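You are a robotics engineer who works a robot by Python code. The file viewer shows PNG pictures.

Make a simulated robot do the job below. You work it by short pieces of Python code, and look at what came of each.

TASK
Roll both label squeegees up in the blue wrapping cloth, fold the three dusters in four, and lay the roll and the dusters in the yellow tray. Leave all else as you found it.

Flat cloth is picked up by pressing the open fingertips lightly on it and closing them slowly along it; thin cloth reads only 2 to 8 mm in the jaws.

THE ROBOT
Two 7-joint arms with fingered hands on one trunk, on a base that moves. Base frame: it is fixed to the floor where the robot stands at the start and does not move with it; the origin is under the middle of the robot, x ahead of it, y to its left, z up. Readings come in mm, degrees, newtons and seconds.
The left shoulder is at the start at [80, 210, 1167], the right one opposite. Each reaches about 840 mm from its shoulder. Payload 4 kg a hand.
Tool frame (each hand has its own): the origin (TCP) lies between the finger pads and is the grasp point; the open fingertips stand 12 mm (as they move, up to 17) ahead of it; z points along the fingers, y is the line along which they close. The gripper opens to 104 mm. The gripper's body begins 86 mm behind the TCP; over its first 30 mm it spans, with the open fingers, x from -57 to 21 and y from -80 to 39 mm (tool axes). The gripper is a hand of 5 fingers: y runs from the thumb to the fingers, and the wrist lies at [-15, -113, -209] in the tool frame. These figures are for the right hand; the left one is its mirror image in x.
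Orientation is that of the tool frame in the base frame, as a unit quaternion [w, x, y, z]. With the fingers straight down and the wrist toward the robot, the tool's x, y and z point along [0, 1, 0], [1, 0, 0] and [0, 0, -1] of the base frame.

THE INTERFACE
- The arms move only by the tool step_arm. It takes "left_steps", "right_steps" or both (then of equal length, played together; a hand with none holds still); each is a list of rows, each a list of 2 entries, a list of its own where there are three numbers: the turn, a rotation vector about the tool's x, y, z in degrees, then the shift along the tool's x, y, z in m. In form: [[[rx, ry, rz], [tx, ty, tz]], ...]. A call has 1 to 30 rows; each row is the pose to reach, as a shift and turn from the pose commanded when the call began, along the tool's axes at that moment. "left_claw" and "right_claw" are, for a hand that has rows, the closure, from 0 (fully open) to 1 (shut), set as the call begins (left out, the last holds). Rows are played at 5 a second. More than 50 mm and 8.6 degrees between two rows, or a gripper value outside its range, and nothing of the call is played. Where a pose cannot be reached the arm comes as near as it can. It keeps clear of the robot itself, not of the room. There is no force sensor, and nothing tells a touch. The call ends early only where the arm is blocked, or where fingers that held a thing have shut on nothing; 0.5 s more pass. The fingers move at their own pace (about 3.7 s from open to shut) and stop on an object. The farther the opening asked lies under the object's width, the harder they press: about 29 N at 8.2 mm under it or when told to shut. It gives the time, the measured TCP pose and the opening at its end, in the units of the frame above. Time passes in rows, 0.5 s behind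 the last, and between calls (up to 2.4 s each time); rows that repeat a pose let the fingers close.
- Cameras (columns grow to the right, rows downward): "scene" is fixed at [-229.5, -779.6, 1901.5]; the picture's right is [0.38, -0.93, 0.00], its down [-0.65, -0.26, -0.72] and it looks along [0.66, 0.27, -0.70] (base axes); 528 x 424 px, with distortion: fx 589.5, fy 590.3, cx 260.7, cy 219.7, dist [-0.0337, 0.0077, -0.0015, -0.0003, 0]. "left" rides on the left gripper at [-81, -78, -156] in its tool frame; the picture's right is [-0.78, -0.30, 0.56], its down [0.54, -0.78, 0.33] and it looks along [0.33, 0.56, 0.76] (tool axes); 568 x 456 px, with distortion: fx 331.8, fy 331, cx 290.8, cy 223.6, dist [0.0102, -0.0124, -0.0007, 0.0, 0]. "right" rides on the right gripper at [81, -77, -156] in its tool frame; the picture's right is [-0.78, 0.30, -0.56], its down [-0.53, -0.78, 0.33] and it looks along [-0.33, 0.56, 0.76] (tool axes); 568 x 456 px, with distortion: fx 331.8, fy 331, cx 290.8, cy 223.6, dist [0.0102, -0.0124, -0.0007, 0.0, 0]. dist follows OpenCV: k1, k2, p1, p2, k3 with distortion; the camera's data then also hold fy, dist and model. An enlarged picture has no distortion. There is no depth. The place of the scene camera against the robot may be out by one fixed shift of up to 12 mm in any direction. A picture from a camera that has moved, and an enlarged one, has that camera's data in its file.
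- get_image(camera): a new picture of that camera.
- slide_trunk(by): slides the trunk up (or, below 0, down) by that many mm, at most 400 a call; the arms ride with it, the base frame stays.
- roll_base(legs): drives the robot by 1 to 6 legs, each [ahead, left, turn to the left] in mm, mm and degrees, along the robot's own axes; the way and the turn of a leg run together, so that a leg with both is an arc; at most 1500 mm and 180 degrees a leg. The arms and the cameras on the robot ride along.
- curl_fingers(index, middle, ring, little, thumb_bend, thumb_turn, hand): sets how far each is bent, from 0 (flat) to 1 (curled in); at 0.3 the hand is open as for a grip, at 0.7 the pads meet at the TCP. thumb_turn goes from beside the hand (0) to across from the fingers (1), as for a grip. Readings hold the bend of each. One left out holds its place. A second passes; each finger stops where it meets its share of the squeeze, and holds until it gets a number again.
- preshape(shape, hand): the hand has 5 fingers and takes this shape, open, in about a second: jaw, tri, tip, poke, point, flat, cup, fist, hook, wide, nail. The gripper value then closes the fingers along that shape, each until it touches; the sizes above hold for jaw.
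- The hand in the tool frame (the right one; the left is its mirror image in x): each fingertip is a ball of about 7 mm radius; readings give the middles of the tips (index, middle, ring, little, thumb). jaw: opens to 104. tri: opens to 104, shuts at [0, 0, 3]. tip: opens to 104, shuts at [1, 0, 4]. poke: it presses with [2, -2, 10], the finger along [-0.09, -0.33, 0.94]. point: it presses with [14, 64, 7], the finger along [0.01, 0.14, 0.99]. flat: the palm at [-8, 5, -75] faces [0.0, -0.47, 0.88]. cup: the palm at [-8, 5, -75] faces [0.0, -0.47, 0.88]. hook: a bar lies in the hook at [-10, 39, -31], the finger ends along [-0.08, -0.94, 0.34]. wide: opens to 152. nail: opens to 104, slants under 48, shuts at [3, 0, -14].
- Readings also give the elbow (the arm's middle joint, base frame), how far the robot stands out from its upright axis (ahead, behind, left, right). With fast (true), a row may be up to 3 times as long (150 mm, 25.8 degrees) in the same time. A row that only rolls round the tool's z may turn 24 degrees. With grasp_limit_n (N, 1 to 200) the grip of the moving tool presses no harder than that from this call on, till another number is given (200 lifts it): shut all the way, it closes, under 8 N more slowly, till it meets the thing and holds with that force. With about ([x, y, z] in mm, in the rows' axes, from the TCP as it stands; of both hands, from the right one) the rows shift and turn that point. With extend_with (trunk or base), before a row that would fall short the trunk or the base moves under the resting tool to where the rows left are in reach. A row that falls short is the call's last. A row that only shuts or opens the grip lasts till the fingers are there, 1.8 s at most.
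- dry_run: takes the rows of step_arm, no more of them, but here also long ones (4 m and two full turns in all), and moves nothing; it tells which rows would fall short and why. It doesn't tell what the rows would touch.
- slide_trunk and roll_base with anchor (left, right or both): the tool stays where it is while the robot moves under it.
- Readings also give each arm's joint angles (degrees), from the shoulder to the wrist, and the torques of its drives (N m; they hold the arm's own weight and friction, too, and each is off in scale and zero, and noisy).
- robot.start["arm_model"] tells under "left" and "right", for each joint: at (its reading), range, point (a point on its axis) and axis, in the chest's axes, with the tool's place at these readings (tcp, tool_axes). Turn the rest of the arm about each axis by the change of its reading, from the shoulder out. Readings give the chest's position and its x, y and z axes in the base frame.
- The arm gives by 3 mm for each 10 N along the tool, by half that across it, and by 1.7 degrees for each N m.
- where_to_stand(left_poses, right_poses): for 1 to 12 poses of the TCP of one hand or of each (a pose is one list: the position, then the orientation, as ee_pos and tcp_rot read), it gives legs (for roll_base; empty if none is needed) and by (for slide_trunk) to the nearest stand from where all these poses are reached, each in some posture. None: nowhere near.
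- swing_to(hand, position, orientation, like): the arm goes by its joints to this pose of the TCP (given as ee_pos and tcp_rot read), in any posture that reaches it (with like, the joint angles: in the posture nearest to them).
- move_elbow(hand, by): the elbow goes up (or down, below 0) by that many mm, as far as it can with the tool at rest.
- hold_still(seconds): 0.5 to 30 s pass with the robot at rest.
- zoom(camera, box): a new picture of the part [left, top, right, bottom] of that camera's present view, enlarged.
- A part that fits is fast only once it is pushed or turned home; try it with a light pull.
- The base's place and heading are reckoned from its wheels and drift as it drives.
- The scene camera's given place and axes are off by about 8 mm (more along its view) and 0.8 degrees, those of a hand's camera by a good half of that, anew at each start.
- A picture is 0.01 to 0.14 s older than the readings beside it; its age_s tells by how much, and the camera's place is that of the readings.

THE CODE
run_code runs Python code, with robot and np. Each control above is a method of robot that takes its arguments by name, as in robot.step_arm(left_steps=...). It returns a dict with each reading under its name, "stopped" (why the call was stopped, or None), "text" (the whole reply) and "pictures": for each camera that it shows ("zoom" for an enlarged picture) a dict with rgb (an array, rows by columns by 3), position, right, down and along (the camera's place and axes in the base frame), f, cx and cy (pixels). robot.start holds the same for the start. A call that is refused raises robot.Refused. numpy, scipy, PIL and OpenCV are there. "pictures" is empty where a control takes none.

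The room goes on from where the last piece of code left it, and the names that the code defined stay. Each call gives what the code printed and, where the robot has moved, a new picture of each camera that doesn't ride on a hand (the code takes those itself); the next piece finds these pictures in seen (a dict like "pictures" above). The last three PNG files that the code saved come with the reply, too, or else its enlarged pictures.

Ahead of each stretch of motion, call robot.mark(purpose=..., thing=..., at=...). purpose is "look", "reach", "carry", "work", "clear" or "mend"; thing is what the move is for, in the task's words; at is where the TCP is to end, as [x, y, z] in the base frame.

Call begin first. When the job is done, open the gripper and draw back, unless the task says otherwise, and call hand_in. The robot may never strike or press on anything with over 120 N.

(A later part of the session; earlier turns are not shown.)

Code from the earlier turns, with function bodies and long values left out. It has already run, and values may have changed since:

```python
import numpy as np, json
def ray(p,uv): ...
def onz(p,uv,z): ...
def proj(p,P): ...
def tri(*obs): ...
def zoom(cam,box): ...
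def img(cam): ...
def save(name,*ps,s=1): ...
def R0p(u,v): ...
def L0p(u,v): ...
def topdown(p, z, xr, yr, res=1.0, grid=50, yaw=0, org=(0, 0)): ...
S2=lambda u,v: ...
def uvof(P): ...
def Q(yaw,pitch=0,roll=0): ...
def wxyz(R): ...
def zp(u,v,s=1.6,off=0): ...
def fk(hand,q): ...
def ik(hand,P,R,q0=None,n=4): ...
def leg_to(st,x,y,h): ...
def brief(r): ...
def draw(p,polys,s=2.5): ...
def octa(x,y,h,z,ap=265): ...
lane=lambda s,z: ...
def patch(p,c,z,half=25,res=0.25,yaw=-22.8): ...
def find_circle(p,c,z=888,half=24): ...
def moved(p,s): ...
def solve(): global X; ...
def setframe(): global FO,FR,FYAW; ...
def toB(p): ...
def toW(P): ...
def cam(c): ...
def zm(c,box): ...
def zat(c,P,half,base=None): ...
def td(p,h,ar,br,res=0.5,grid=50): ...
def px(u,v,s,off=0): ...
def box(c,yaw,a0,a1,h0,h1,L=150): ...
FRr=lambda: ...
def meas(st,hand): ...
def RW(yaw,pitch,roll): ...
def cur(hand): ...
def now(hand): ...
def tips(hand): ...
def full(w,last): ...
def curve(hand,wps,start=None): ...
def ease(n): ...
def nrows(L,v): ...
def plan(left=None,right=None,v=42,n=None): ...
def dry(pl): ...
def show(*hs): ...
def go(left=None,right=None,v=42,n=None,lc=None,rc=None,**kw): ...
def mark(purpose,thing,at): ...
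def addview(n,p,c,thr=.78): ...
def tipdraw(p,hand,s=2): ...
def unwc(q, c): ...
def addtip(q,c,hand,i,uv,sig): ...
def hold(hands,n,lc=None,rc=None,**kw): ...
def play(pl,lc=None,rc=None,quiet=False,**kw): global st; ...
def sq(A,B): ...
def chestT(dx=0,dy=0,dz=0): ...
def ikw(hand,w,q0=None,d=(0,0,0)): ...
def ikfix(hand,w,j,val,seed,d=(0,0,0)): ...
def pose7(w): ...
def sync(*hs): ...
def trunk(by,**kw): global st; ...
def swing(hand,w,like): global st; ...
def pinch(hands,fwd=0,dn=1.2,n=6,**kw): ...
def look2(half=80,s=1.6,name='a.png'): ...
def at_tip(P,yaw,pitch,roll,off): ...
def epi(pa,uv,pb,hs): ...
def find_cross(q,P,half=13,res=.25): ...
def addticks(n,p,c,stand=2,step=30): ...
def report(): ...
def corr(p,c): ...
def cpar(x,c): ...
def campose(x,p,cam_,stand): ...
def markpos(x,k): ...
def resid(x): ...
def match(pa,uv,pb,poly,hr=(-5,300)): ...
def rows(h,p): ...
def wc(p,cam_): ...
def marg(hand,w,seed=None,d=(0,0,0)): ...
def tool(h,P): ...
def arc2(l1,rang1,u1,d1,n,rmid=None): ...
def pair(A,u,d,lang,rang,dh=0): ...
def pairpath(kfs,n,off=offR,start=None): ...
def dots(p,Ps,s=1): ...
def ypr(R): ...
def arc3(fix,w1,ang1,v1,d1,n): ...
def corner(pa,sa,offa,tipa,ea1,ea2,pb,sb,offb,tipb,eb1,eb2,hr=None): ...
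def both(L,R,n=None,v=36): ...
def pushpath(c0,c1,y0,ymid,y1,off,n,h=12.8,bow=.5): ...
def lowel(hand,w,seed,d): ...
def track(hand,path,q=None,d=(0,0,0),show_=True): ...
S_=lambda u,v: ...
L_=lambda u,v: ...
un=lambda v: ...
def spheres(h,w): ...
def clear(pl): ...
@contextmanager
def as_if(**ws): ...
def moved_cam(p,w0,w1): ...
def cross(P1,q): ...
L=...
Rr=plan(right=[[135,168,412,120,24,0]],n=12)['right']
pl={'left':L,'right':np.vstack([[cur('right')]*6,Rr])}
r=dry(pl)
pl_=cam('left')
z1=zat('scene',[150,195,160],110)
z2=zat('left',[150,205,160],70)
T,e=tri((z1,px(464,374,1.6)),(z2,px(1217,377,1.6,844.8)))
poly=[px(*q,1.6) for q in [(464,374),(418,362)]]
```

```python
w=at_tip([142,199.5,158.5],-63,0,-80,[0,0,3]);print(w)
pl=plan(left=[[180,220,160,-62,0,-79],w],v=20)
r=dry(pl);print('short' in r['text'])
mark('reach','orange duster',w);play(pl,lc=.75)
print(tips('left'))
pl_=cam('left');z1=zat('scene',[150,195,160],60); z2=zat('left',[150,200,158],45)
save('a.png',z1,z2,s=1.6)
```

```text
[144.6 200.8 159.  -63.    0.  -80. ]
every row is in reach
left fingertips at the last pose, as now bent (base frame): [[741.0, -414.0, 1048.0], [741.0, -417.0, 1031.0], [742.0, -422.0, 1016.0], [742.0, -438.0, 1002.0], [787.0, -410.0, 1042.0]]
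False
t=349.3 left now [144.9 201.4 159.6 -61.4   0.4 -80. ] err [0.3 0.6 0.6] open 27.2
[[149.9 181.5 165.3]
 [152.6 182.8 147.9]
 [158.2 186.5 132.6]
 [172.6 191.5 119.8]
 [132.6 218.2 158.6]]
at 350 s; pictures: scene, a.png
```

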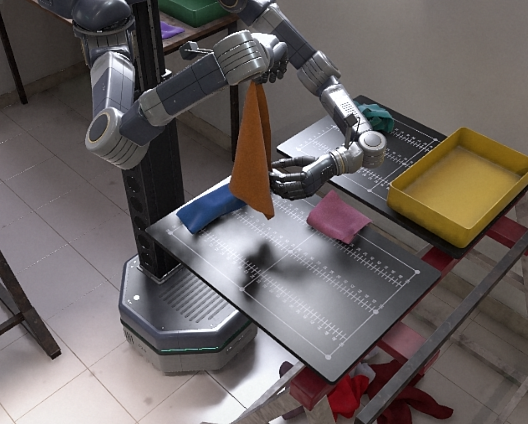

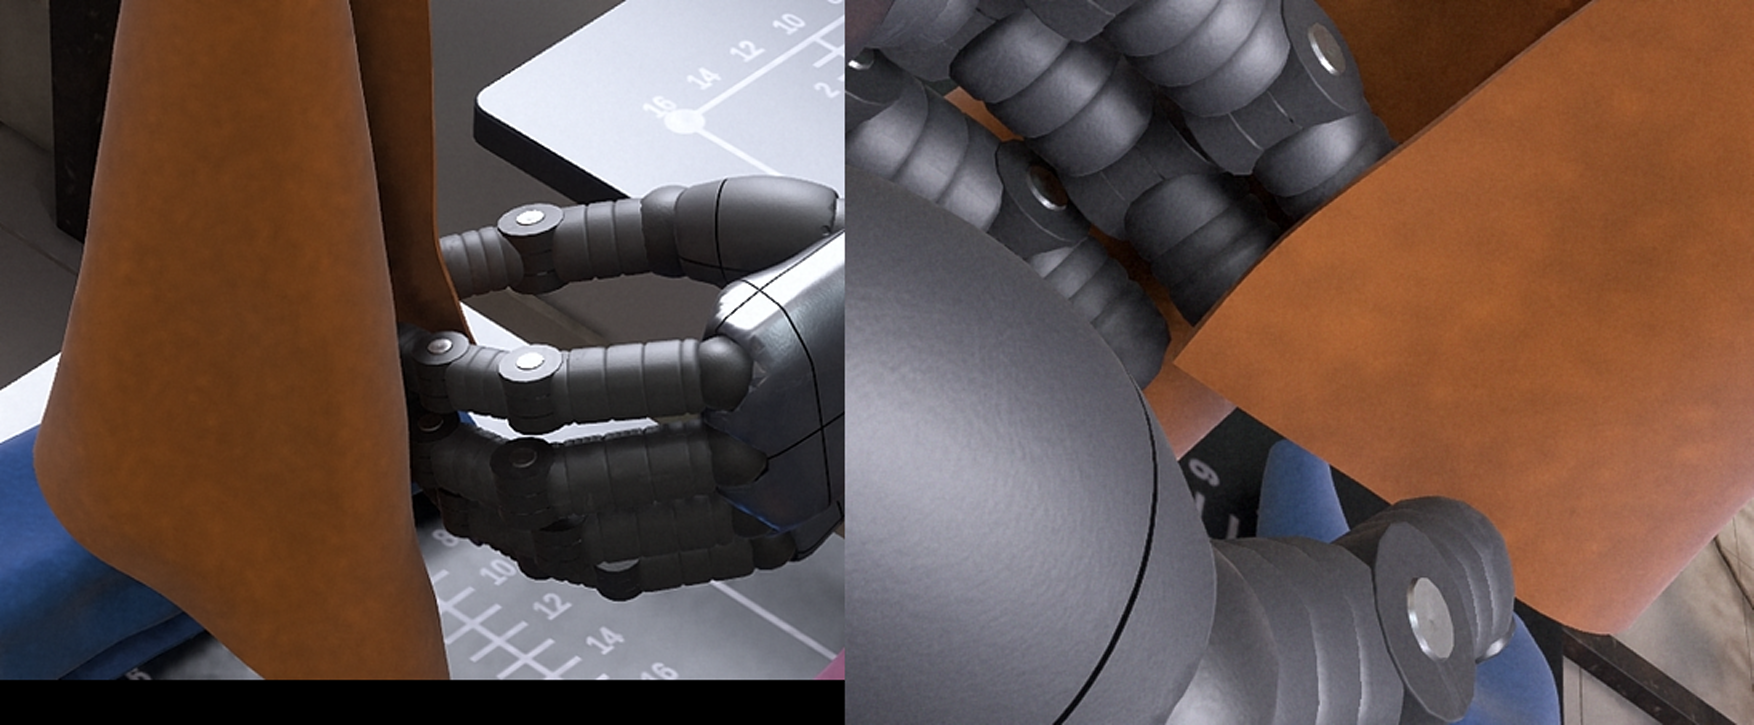

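```python
o,d=ray(z2,px(1175,358,1.6,844.8));print([np.round(o+d*(h-o[2])/d[2],1) for h in (150,148,146)])
w=cur('left')+[0.5,-3,-.5,0,0,0]
mark('reach','orange duster',w)
play({'left':np.array([w]*6)},lc=1,grasp_limit_n=14)
z1=zat('scene',[150,195,160],60); z2=zat('left',[148,198,158],45)
save('a.png',z1,z2,s=1.6)
```

```text
[array([160.1, 200.6, 150. ]), array([158.9, 198.1, 148. ]), array([157.7, 195.7, 146. ])]
t=352.1 left now [146.1 198.3 158.9 -61.4   0.4 -80. ] err [0.9 0.5 0.4] open 0.0
at 353 s; pictures: scene, a.png
```

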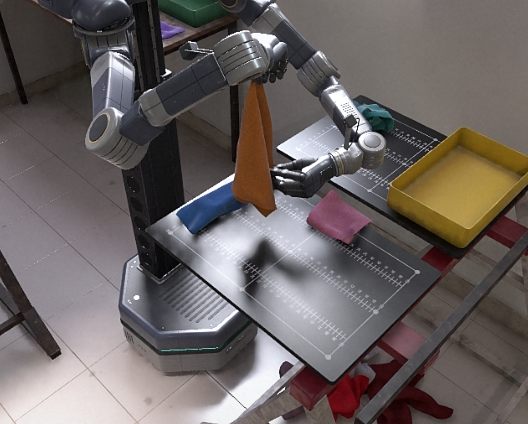

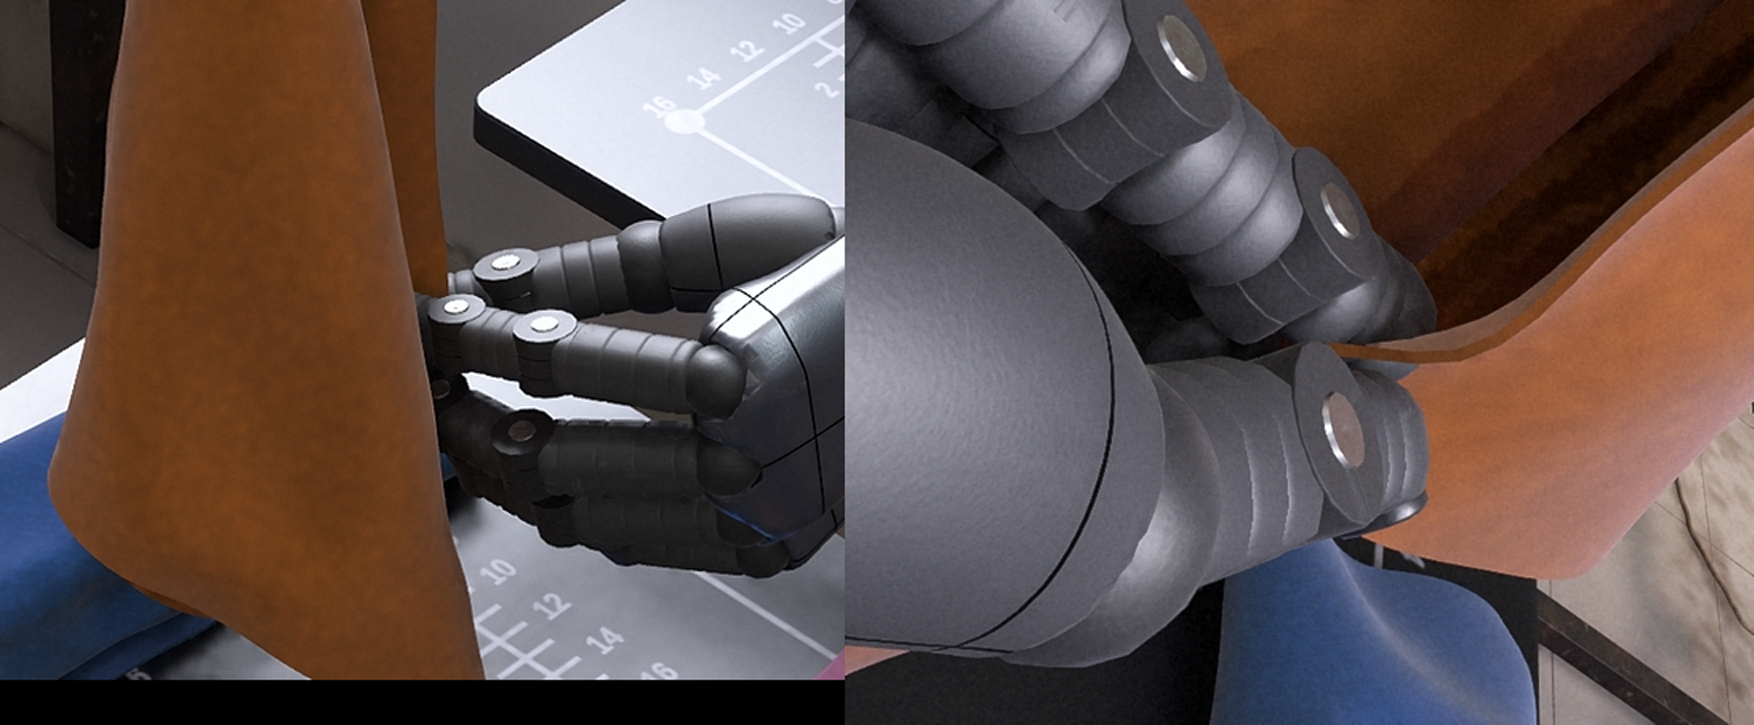

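```python
def spread(fix,w1,ang1,v1,d1,n):
    "as arc3, but the upper hand sinks late so that the cloth stays off the platen"
    p=arc3(fix,w1,ang1,v1,d1,n);t=ease(n);h0=cur(fix)[2]
    dz=(w1[2]-h0)*(t**2.2-t)
    for k in p: p[k][:,2]+=dz
    return p
pl=spread('right',[235,-72,325,88,28,0],[0,-30,0],(0,1,0),251,22)
print(np.round(pl['left'][::3]))
r=dry(pl);print('short' in r['text'],clear(pl))
track('left',pl['left'][::2]);track('right',pl['right'][::2]);
if 'short' not in r['text']:
    mark('work','orange duster',pl['left'][-1]);play(pl)
```

```text
[[147. 200. 159. -62.  -0. -79.]
 [159. 214. 170. -54.  -4. -69.]
 [173. 228. 191. -44.  -9. -56.]
 [187. 235. 217. -35. -13. -44.]
 [201. 234. 247. -25. -18. -32.]
 [214. 222. 278. -15. -23. -19.]
 [227. 198. 309.  -6. -27.  -7.]
 [235. 179. 325.   0. -30.   0.]]
every row is in reach
left fingertips at the last pose, as now bent (base frame): [[708.0, -493.0, 1203.0], [725.0, -496.0, 1203.0], [739.0, -503.0, 1208.0], [751.0, -515.0, 1218.0], [718.0, -487.0, 1208.0]]
right fingertips at the last pose, as now bent (base frame): [[486.0, -396.0, 1206.0], [475.0, -409.0, 1204.0], [467.0, -425.0, 1207.0], [458.0, -438.0, 1219.0], [475.0, -400.0, 1204.0]]
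False [181. 181. 181. 182. 184. 185. 185. 184. 182. 181. 179. 177. 174. 172.
 169. 166. 163. 161. 159. 157. 155. 154.]
left lowest elbow [  3. 538. 225.] last [ 65. 418. 442.] [ -16.  100.  -65.   36.   70. -106.   45.]
right lowest elbow [ -20. -186.  338.] last [ -20. -186.  338.] [  52.   81.  -42.   41.  117. -115.  -77.]
t=359.2 right now [235.7 -72.5 324.4  88.3  28.    0.2] err [ 0.7 -0.5 -0.6] open 0.0
t=359.2 left now [236.6 181.  326.    1.9 -29.9  -0.1] err [1.6 2.  1. ] open 0.0
at 359 s; pictures: scene
```

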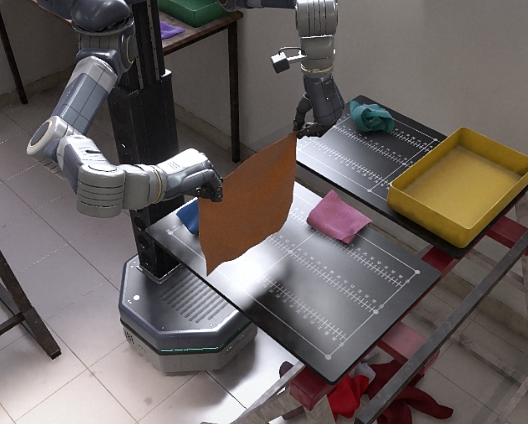

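```python
z1=zat('scene',[230,55,190],230)
save('a.png',z1,s=1.7);save('b.png',cam('left'),cam('right'),s=1.6)
```

```text
at 360 s; pictures: a.png, b.png
```

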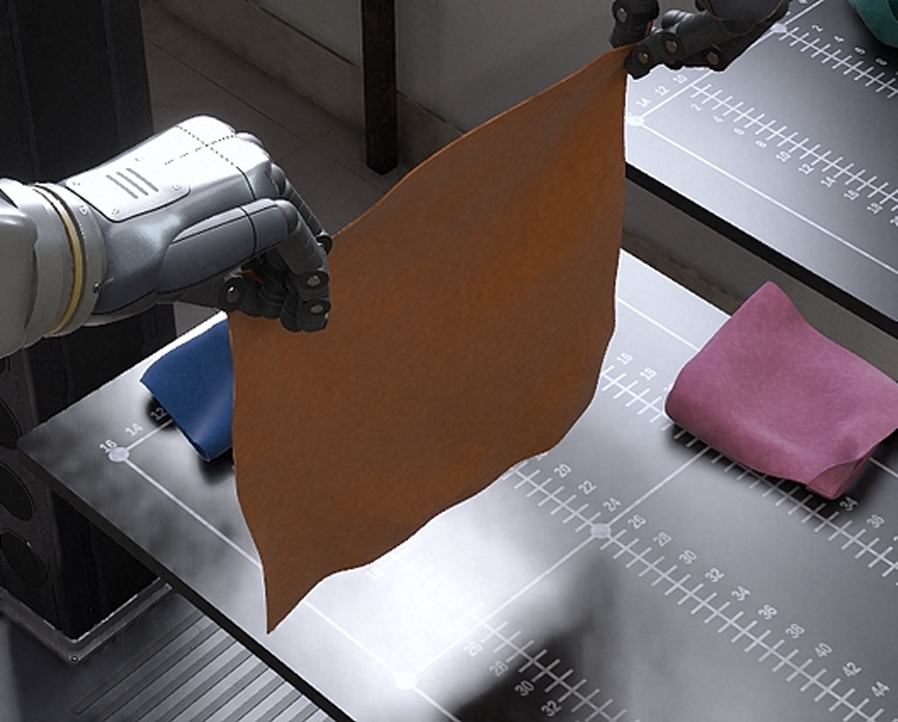

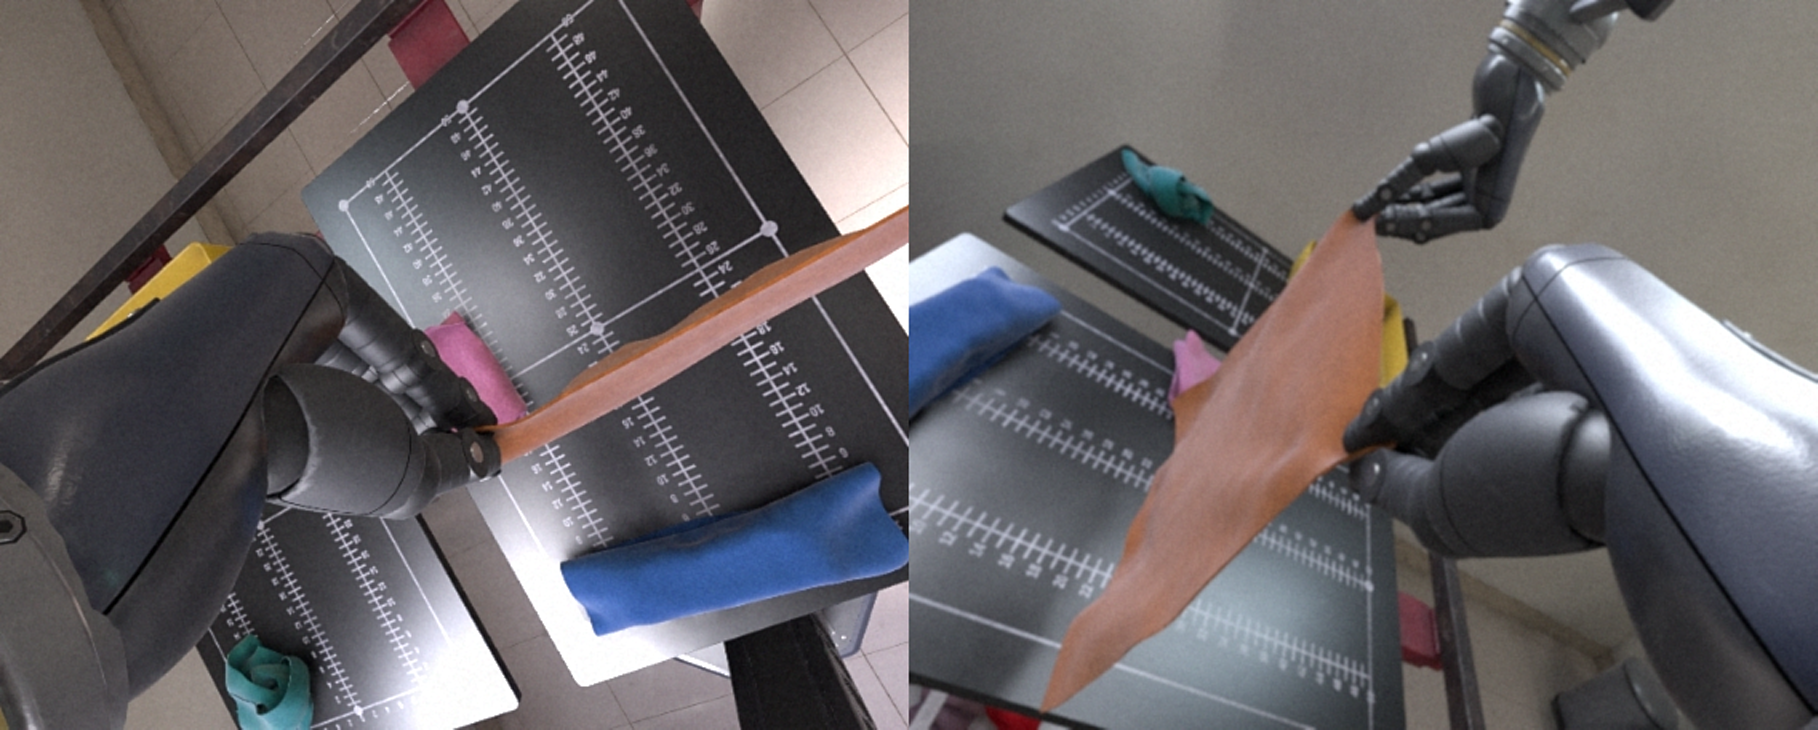

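```python
pr_=cam('right')
print('BR',tri((z1,px(268,633,1.7)),(pr_,px(1043,712,1.6,909))))
z3=zat('right',[215,170,80],90);z4=zat('scene',[215,170,80],90)
save('a.png',z4,z3,s=1.6)
for q in [(320,580),(400,548),(480,492),(550,452),(595,395),(615,330)]:
    o,d=ray(z1,px(*q,1.7));print(q,[np.round(o+d*(a-o[0])/d[0]) for a in (245,230,215)])
```

```text
BR (array([214. , -65.8,  65. ]), [0.9, 0.9])
(320, 580) [array([245., -53., 122.]), array([230., -41., 100.]), array([215., -28.,  78.])]
(400, 548) [array([245.,   3., 103.]), array([230.,  17.,  80.]), array([215.,  31.,  58.])]
(480, 492) [array([245.,  63., 101.]), array([230.,  78.,  79.]), array([215.,  94.,  56.])]
(550, 452) [array([245., 118.,  92.]), array([230., 135.,  69.]), array([215., 152.,  47.])]
(595, 395) [array([245., 154., 112.]), array([230., 171.,  89.]), array([215., 189.,  67.])]
(615, 330) [array([245., 167., 151.]), array([230., 186., 130.]), array([215., 204., 109.])]
at 360 s; pictures: a.png
```

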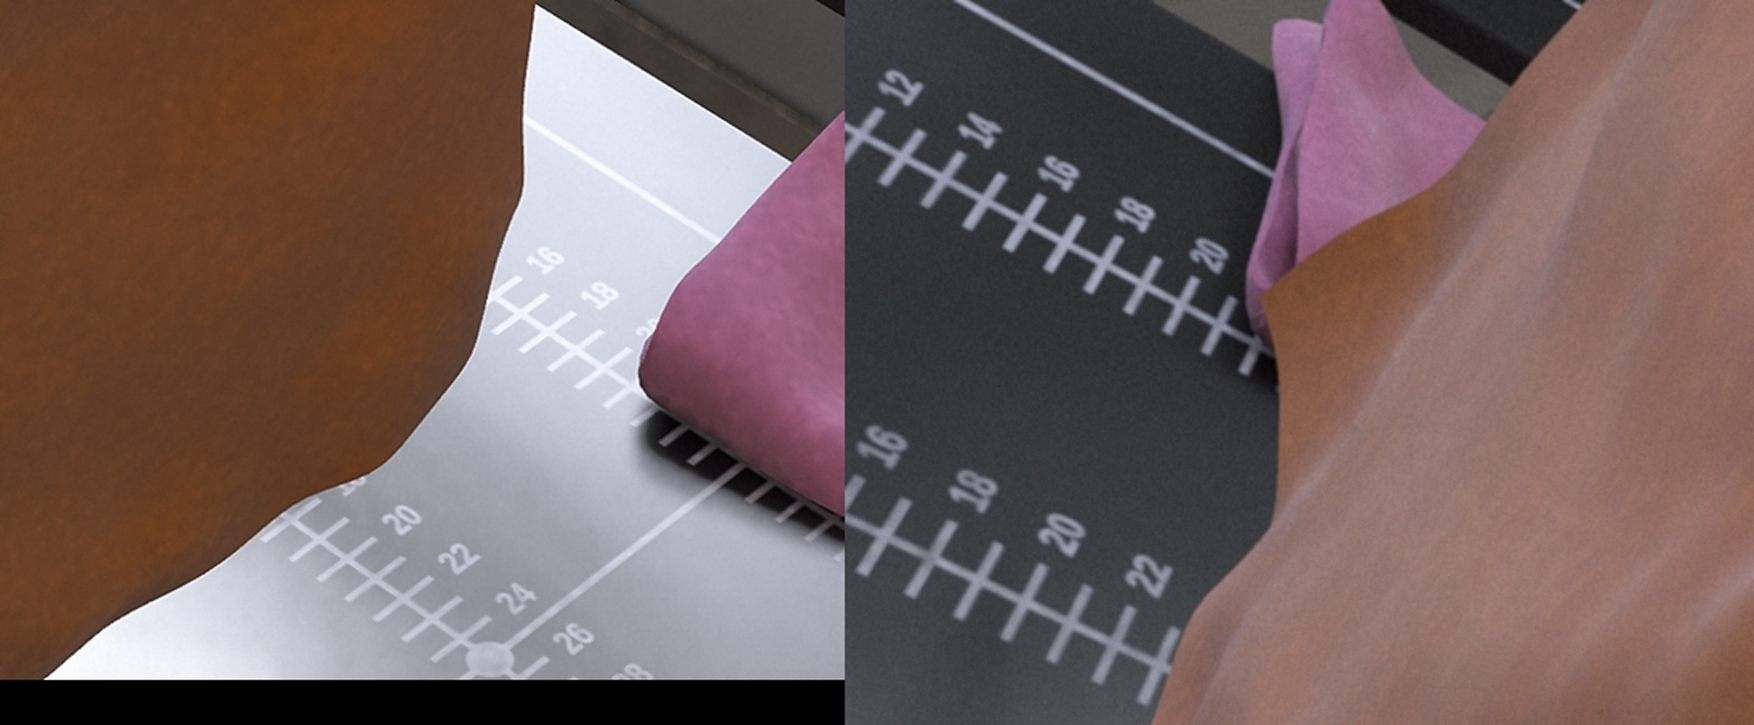

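```python
AH=[(250,292),(240,266),(198,231),(145,178),(96,136),(80,118)]
bR,bL=cur('right')[1],cur('left')[1]
pl=plan(left=[[a,bL,h,0,-30,0] for a,h in AH],right=[[a,bR,h,88,28,0] for a,h in AH],n=20)
r=dry(pl);print('short' in r['text'],clear(pl)[-1])
track('left',pl['left'][::2]);track('right',pl['right'][::2]);
if 'short' not in r['text']:
    mark('work','orange duster',pl['left'][-1]);play(pl)
z1=zat('scene',[150,55,40],200)
save('a.png',z1,s=1.7);save('b.png',cam('left'),cam('right'),s=1.6)
```

```text
every row is in reach
left fingertips at the last pose, as now bent (base frame): [[761.0, -347.0, 996.0], [777.0, -348.0, 998.0], [791.0, -357.0, 1001.0], [803.0, -369.0, 1011.0], [768.0, -340.0, 1001.0]]
right fingertips at the last pose, as now bent (base frame): [[543.0, -252.0, 999.0], [531.0, -264.0, 998.0], [524.0, -279.0, 1001.0], [514.0, -293.0, 1013.0], [533.0, -254.0, 997.0]]
False 154.0
left lowest elbow [ 67. 494. 362.] last [ 67. 494. 362.] [ -1.  83. -90.  84.  76. -88.  82.]
right lowest elbow [-186. -172.  190.] last [-186. -172.  190.] [  84.   47.  -61.   74.  107. -112.  -90.]
t=364.9 left now [ 81.  176.8 119.    1.9 -30.   -0.3] err [ 1.  -2.2  1. ] open 0.0
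t=364.9 right now [ 79.3 -72.8 118.3  88.3  28.    0.2] err [-0.7 -0.8  0.3] open 0.0
at 365 s; pictures: scene, a.png, b.png
```

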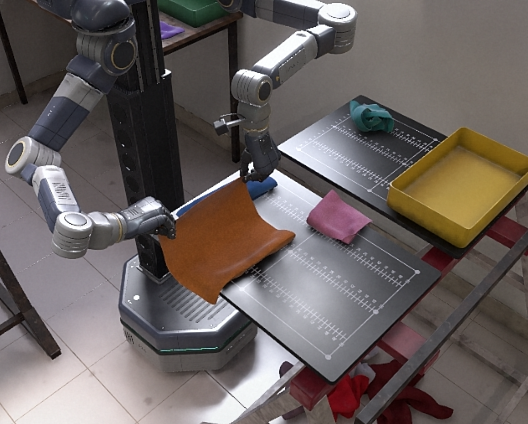

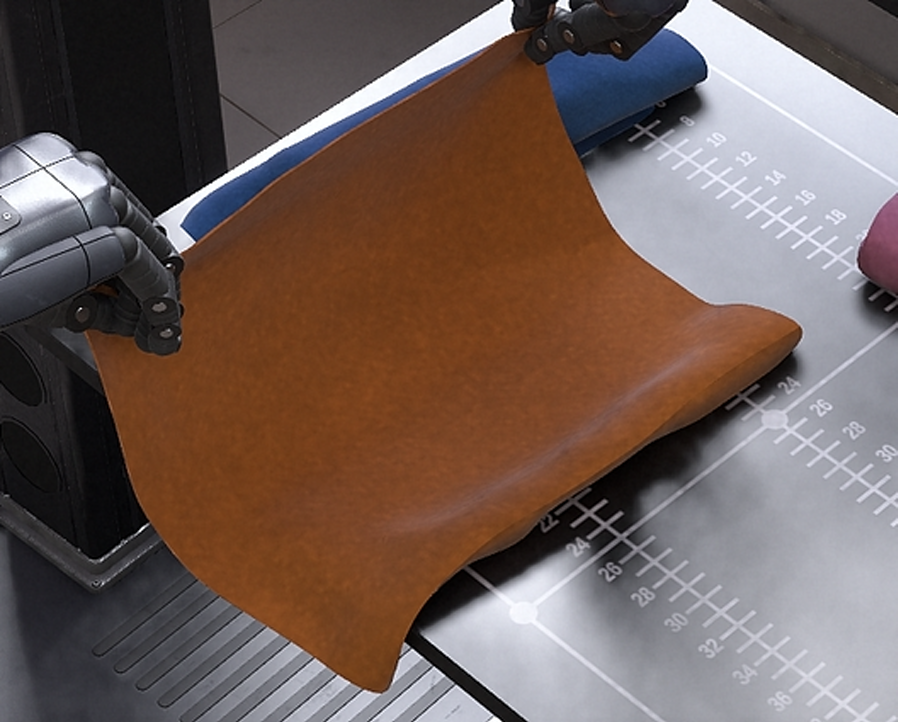

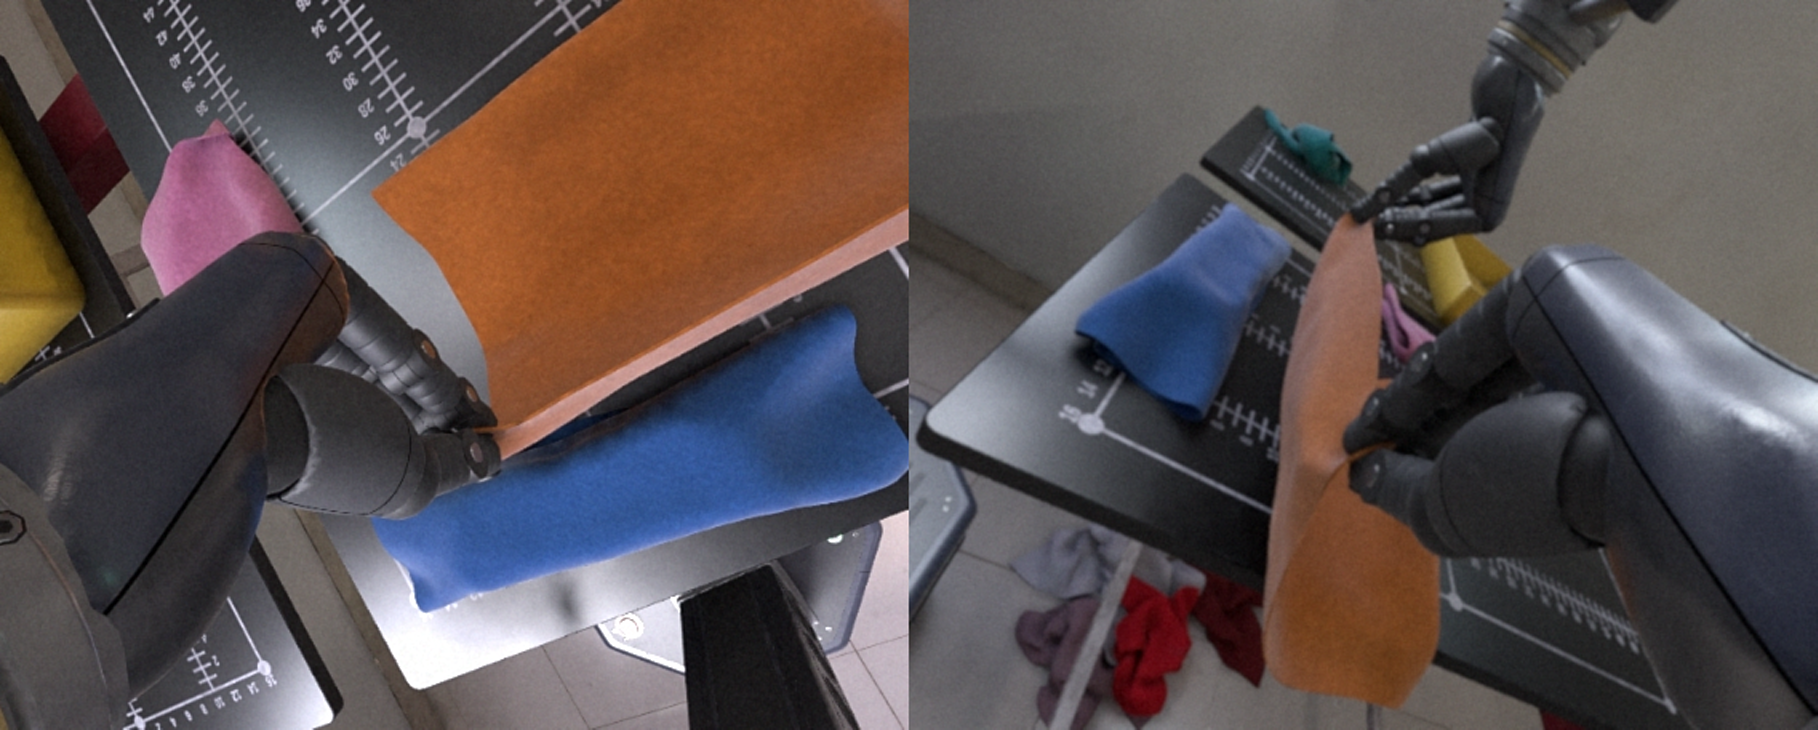

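```python
AH=[(62,165),(47,208)]
pl=plan(left=[[a,bL+2,h,0,-30,0] for a,h in AH],right=[[a,bR,h,88,28,0] for a,h in AH],v=18)
r=dry(pl);print('short' in r['text'],clear(pl)[-1])
if 'short' not in r['text']:
    mark('mend','orange duster',pl['left'][-1]);play(pl)
z1=zat('scene',[150,55,60],200)
save('a.png',z1,s=1.7);save('b.png',cam('left'),cam('right'),s=1.6)
```

```text
every row is in reach
left fingertips at the last pose, as now bent (base frame): [[774.0, -317.0, 1086.0], [790.0, -318.0, 1088.0], [804.0, -326.0, 1091.0], [817.0, -339.0, 1101.0], [781.0, -310.0, 1091.0]]
right fingertips at the last pose, as now bent (base frame): [[556.0, -222.0, 1089.0], [544.0, -234.0, 1088.0], [536.0, -249.0, 1091.0], [526.0, -262.0, 1103.0], [545.0, -223.0, 1088.0]]
False 156.0
t=367.6 left now [ 48.2 177.8 208.8   1.9 -30.3   0. ] err [ 1.2 -3.2  0.8] open 0.0
t=367.6 right now [ 47.  -72.4 208.3  88.   28.    0.3] err [-0.  -0.4  0.3] open 0.0
at 368 s; pictures: scene, a.png, b.png
```

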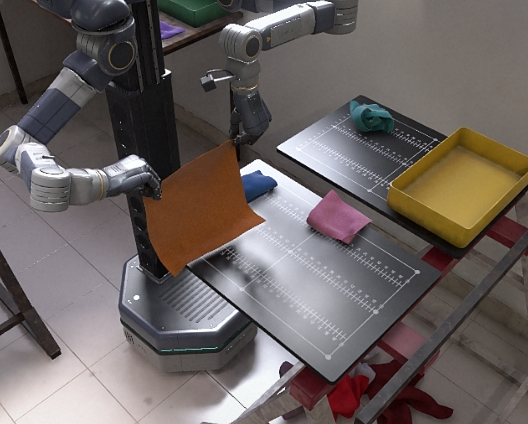

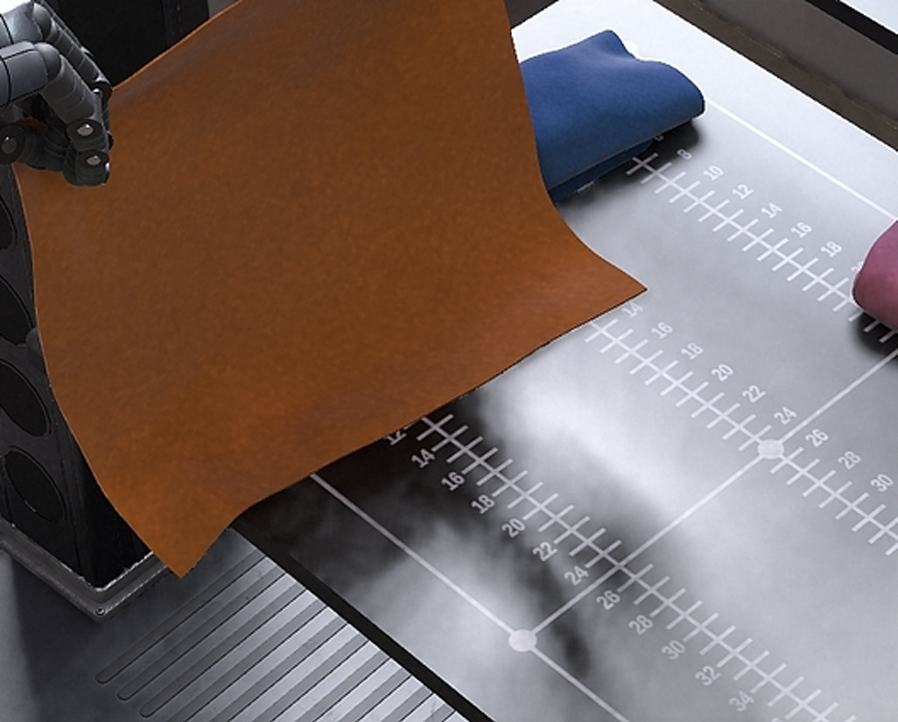

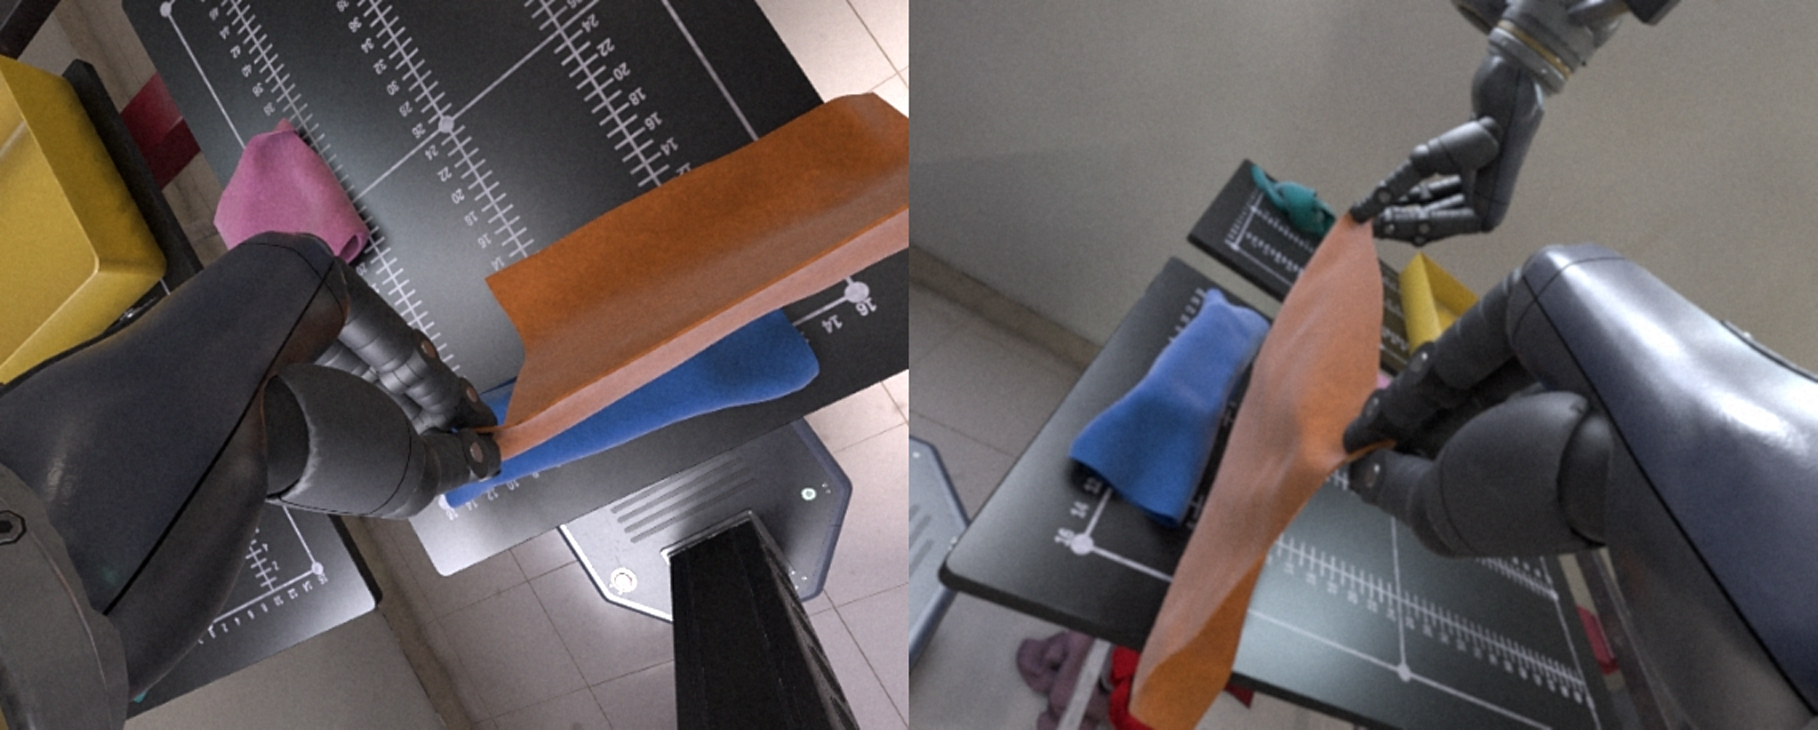

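```python
AH=[(80,250),(140,277),(215,284),(275,280)]
pl=plan(left=[[a,bL+2,h,0,-30,0] for a,h in AH],right=[[a,bR,h,88,28,0] for a,h in AH],v=24)
r=dry(pl);print('short' in r['text'],clear(pl)[-1])
if 'short' not in r['text']:
    mark('mend','orange duster',pl['left'][-1]);play(pl)
```

```text
every row is in reach
left fingertips at the last pose, as now bent (base frame): [[698.0, -532.0, 1158.0], [713.0, -533.0, 1160.0], [727.0, -541.0, 1163.0], [740.0, -554.0, 1172.0], [704.0, -524.0, 1163.0]]
right fingertips at the last pose, as now bent (base frame): [[472.0, -434.0, 1160.0], [460.0, -446.0, 1159.0], [453.0, -462.0, 1162.0], [443.0, -475.0, 1174.0], [461.0, -436.0, 1159.0]]
False 156.0
t=370.7 left now [276.8 183.9 280.5   1.9 -30.3   0.2] err [1.8 2.9 0.5] open 0.0
t=370.7 right now [276.8 -70.8 279.7  88.   28.1   0.1] err [ 1.8  1.2 -0.3] open 0.0
at 371 s; pictures: scene
```

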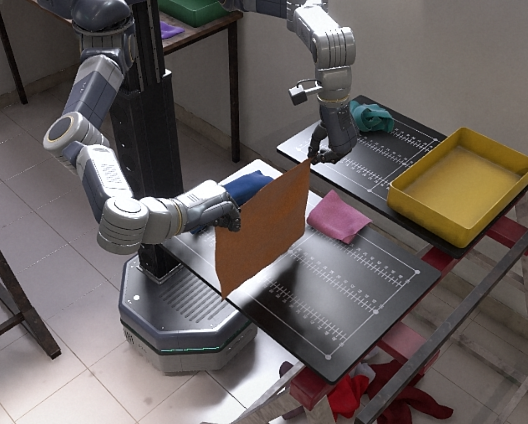

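```python
z1=zat('scene',[265,55,90],200)
save('a.png',z1,s=1.7);pl_=cam('left');pr_=cam('right');save('b.png',pl_,pr_,s=1.6)
```

```text
at 373 s; pictures: a.png, b.png
```

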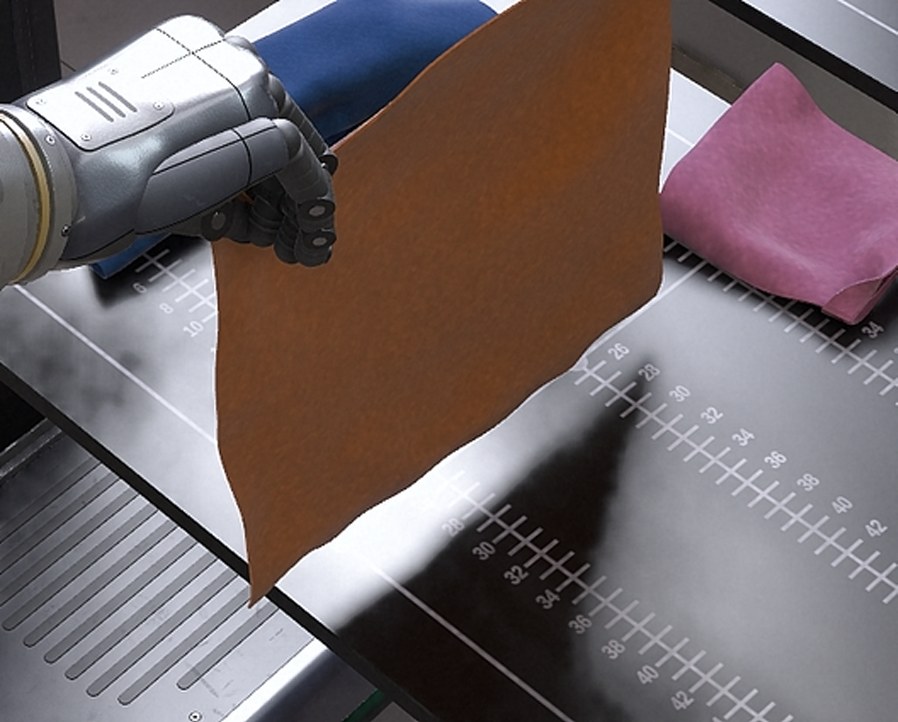

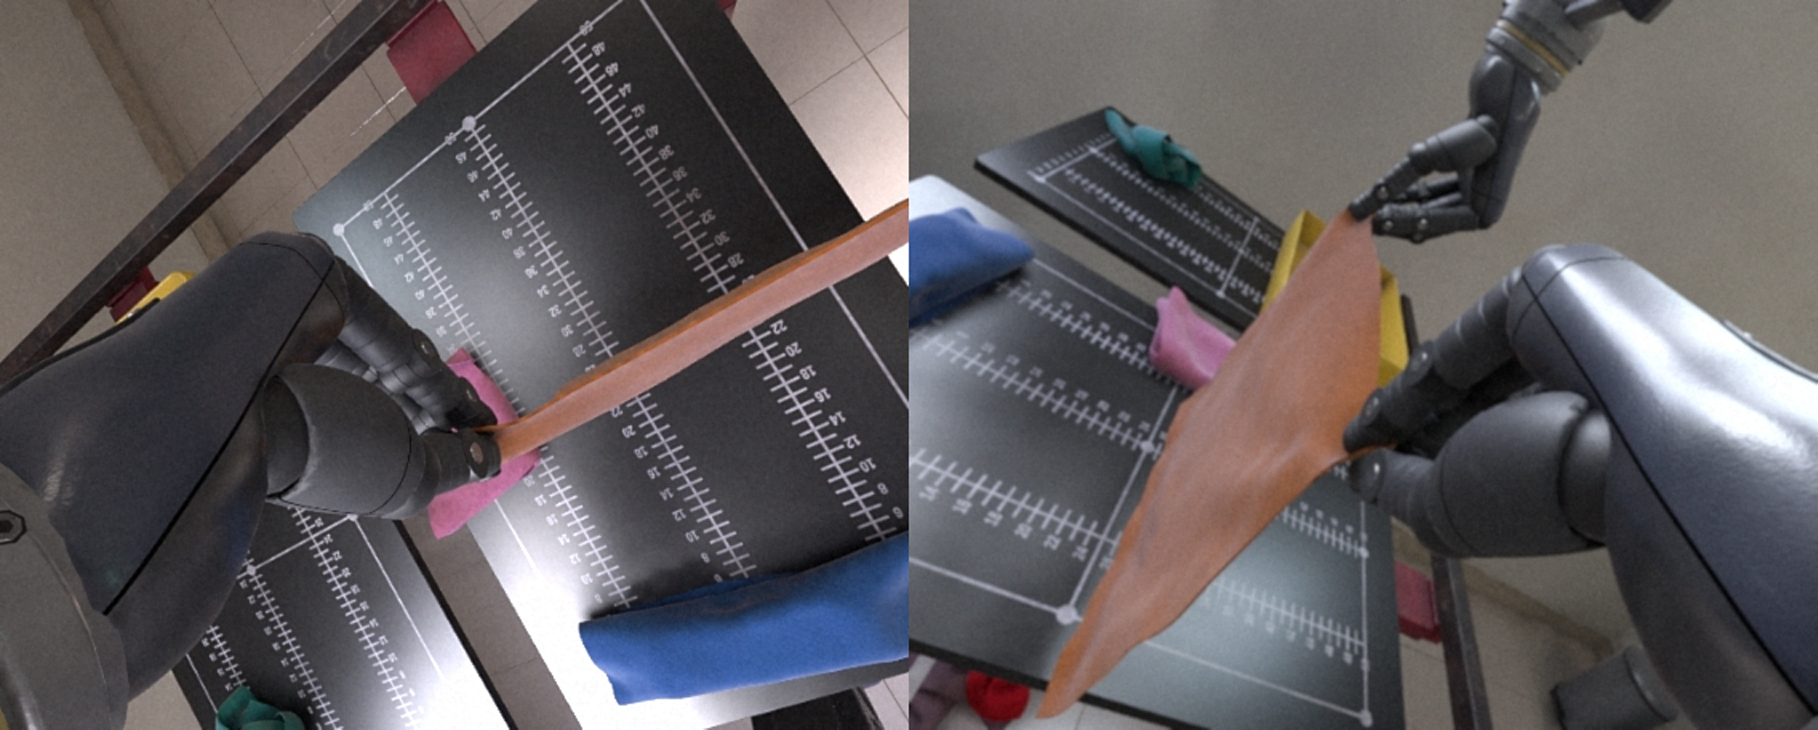

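```python
AH=[(262,264),(232,254),(198,246),(166,232),(130,203),(98,162),(80,120)]
pl=plan(left=[[a,bL+2,h,0,-30,0] for a,h in AH],right=[[a,bR,h,88,28,0] for a,h in AH],n=17)
r=dry(pl);print('short' in r['text'],clear(pl)[-1])
if 'short' not in r['text']:
    mark('work','orange duster',pl['left'][-1]);play(pl)
z1=zat('scene',[150,55,40],200);pl_=cam('left');pr_=cam('right')
save('a.png',z1,s=1.7);save('b.png',pl_,pr_,s=1.6)
```

```text
every row is in reach
left fingertips at the last pose, as now bent (base frame): [[763.0, -348.0, 998.0], [779.0, -349.0, 1000.0], [793.0, -357.0, 1003.0], [805.0, -370.0, 1013.0], [770.0, -340.0, 1003.0]]
right fingertips at the last pose, as now bent (base frame): [[544.0, -252.0, 1001.0], [531.0, -264.0, 999.0], [524.0, -279.0, 1003.0], [514.0, -293.0, 1014.0], [533.0, -254.0, 999.0]]
False 156.0
t=377.3 left now [ 80.9 178.5 120.6   1.9 -30.1   0.1] err [ 0.9 -2.5  0.6] open 0.0
t=377.3 right now [ 79.9 -71.6 119.9  87.9  28.    0.2] err [-0.1  0.4 -0.1] open 0.0
at 378 s; pictures: scene, a.png, b.png
```

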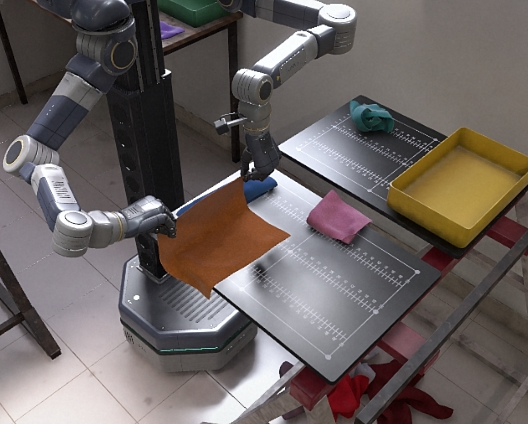

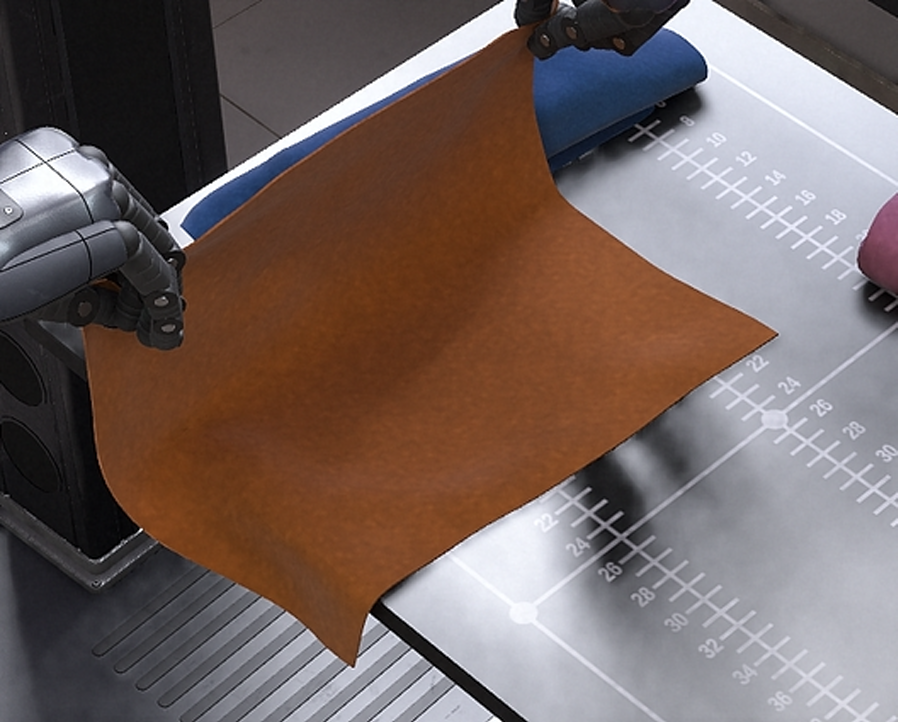

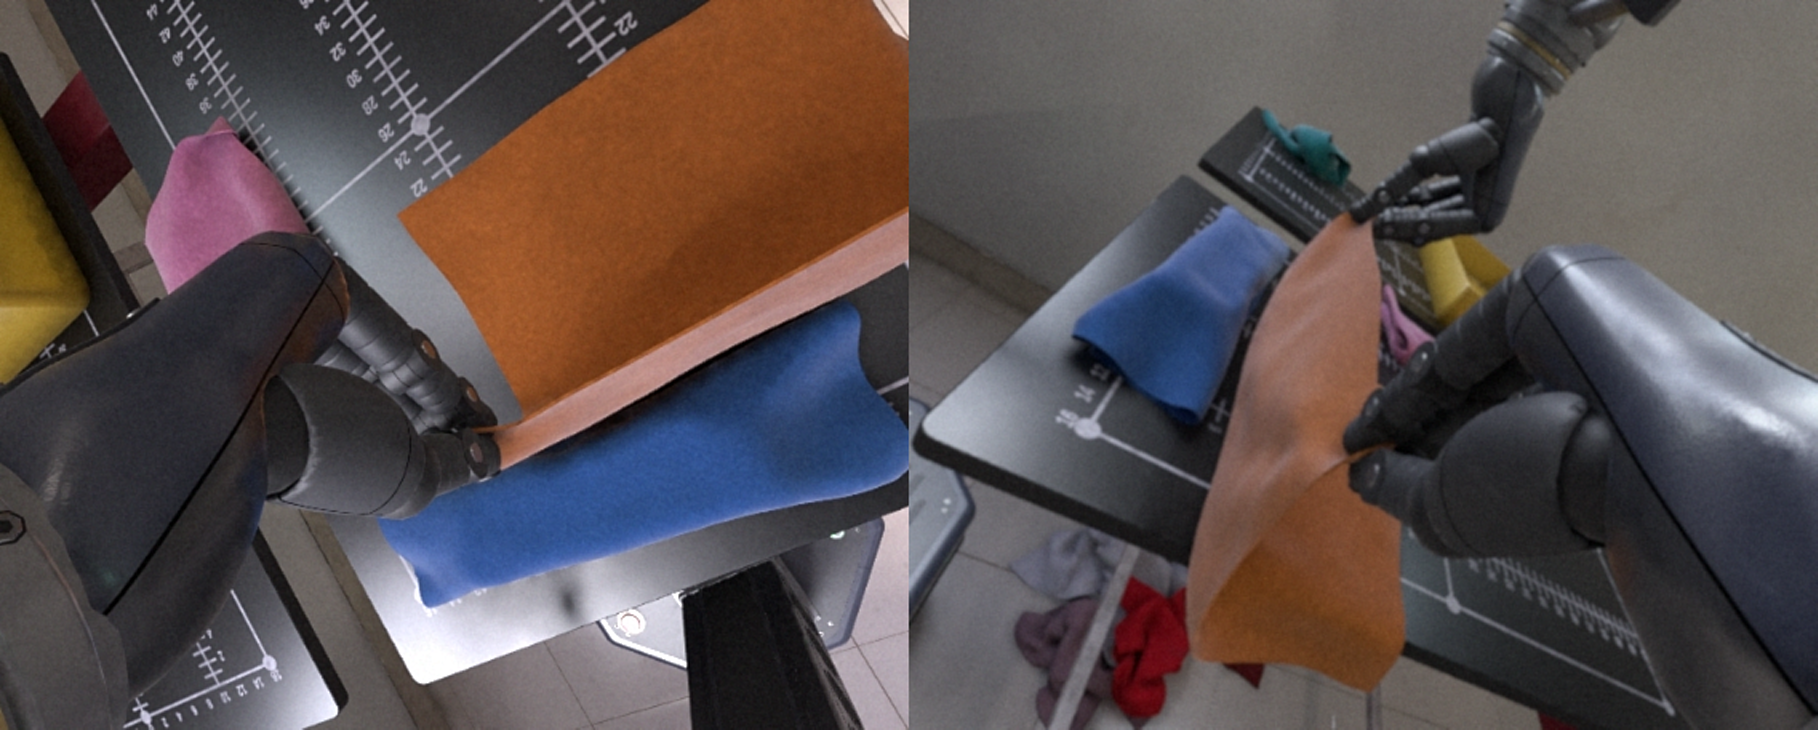

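```python
print('BL',tri((z1,px(778,334,1.7)),(pl_,px(398,215,1.6))))
print('BR',tri((z1,px(354,667,1.7)),(pr_,px(1369,692,1.6,909))))
for q in [(778,334),(680,400),(560,482),(450,550),(378,598),(660,268),(590,218),(300,615),(200,568)]: print(q,np.round(onz(z1,px(*q,1.7),2)))
for q in [(398,215),(460,295),(520,410),(590,75),(700,2)]: print(q,np.round(onz(pl_,px(*q,1.6),2)))
print(tips('left'),tips('right'))
```

```text
BL (array([213.3, 201.6,  -1.9]), [1.0, 1.0])
BR (array([199.3, -55.4, -34.7]), [1.6, 1.6])
(778, 334) [216. 200.   2.]
(680, 400) [213. 137.   2.]
(560, 482) [209.  63.   2.]
(450, 550) [203.   1.   2.]
(378, 598) [201. -39.   2.]
(660, 268) [146. 193.   2.]
(590, 218) [ 98. 194.   2.]
(300, 615) [184. -69.   2.]
(200, 568) [134. -82.   2.]
(398, 215) [211. 199.   2.]
(460, 295) [150. 191.   2.]
(520, 410) [ 74. 196.   2.]
(590, 75) [207.  70.   2.]
(700, 2) [202.  13.   2.]
[[ 83.3 175.  115.6]
 [ 77.8 189.3 117.9]
 [ 80.2 206.  121.3]
 [ 87.5 221.4 129.4]
 [ 72.8 178.2 120.1]] [[ 74.6 -64.7 117.8]
 [ 90.3 -72.3 116.1]
 [106.9 -72.2 119.8]
 [122.  -76.5 130.9]
 [ 80.1 -73.7 116. ]]
at 378 s; pictures: none, as the robot has not moved
```

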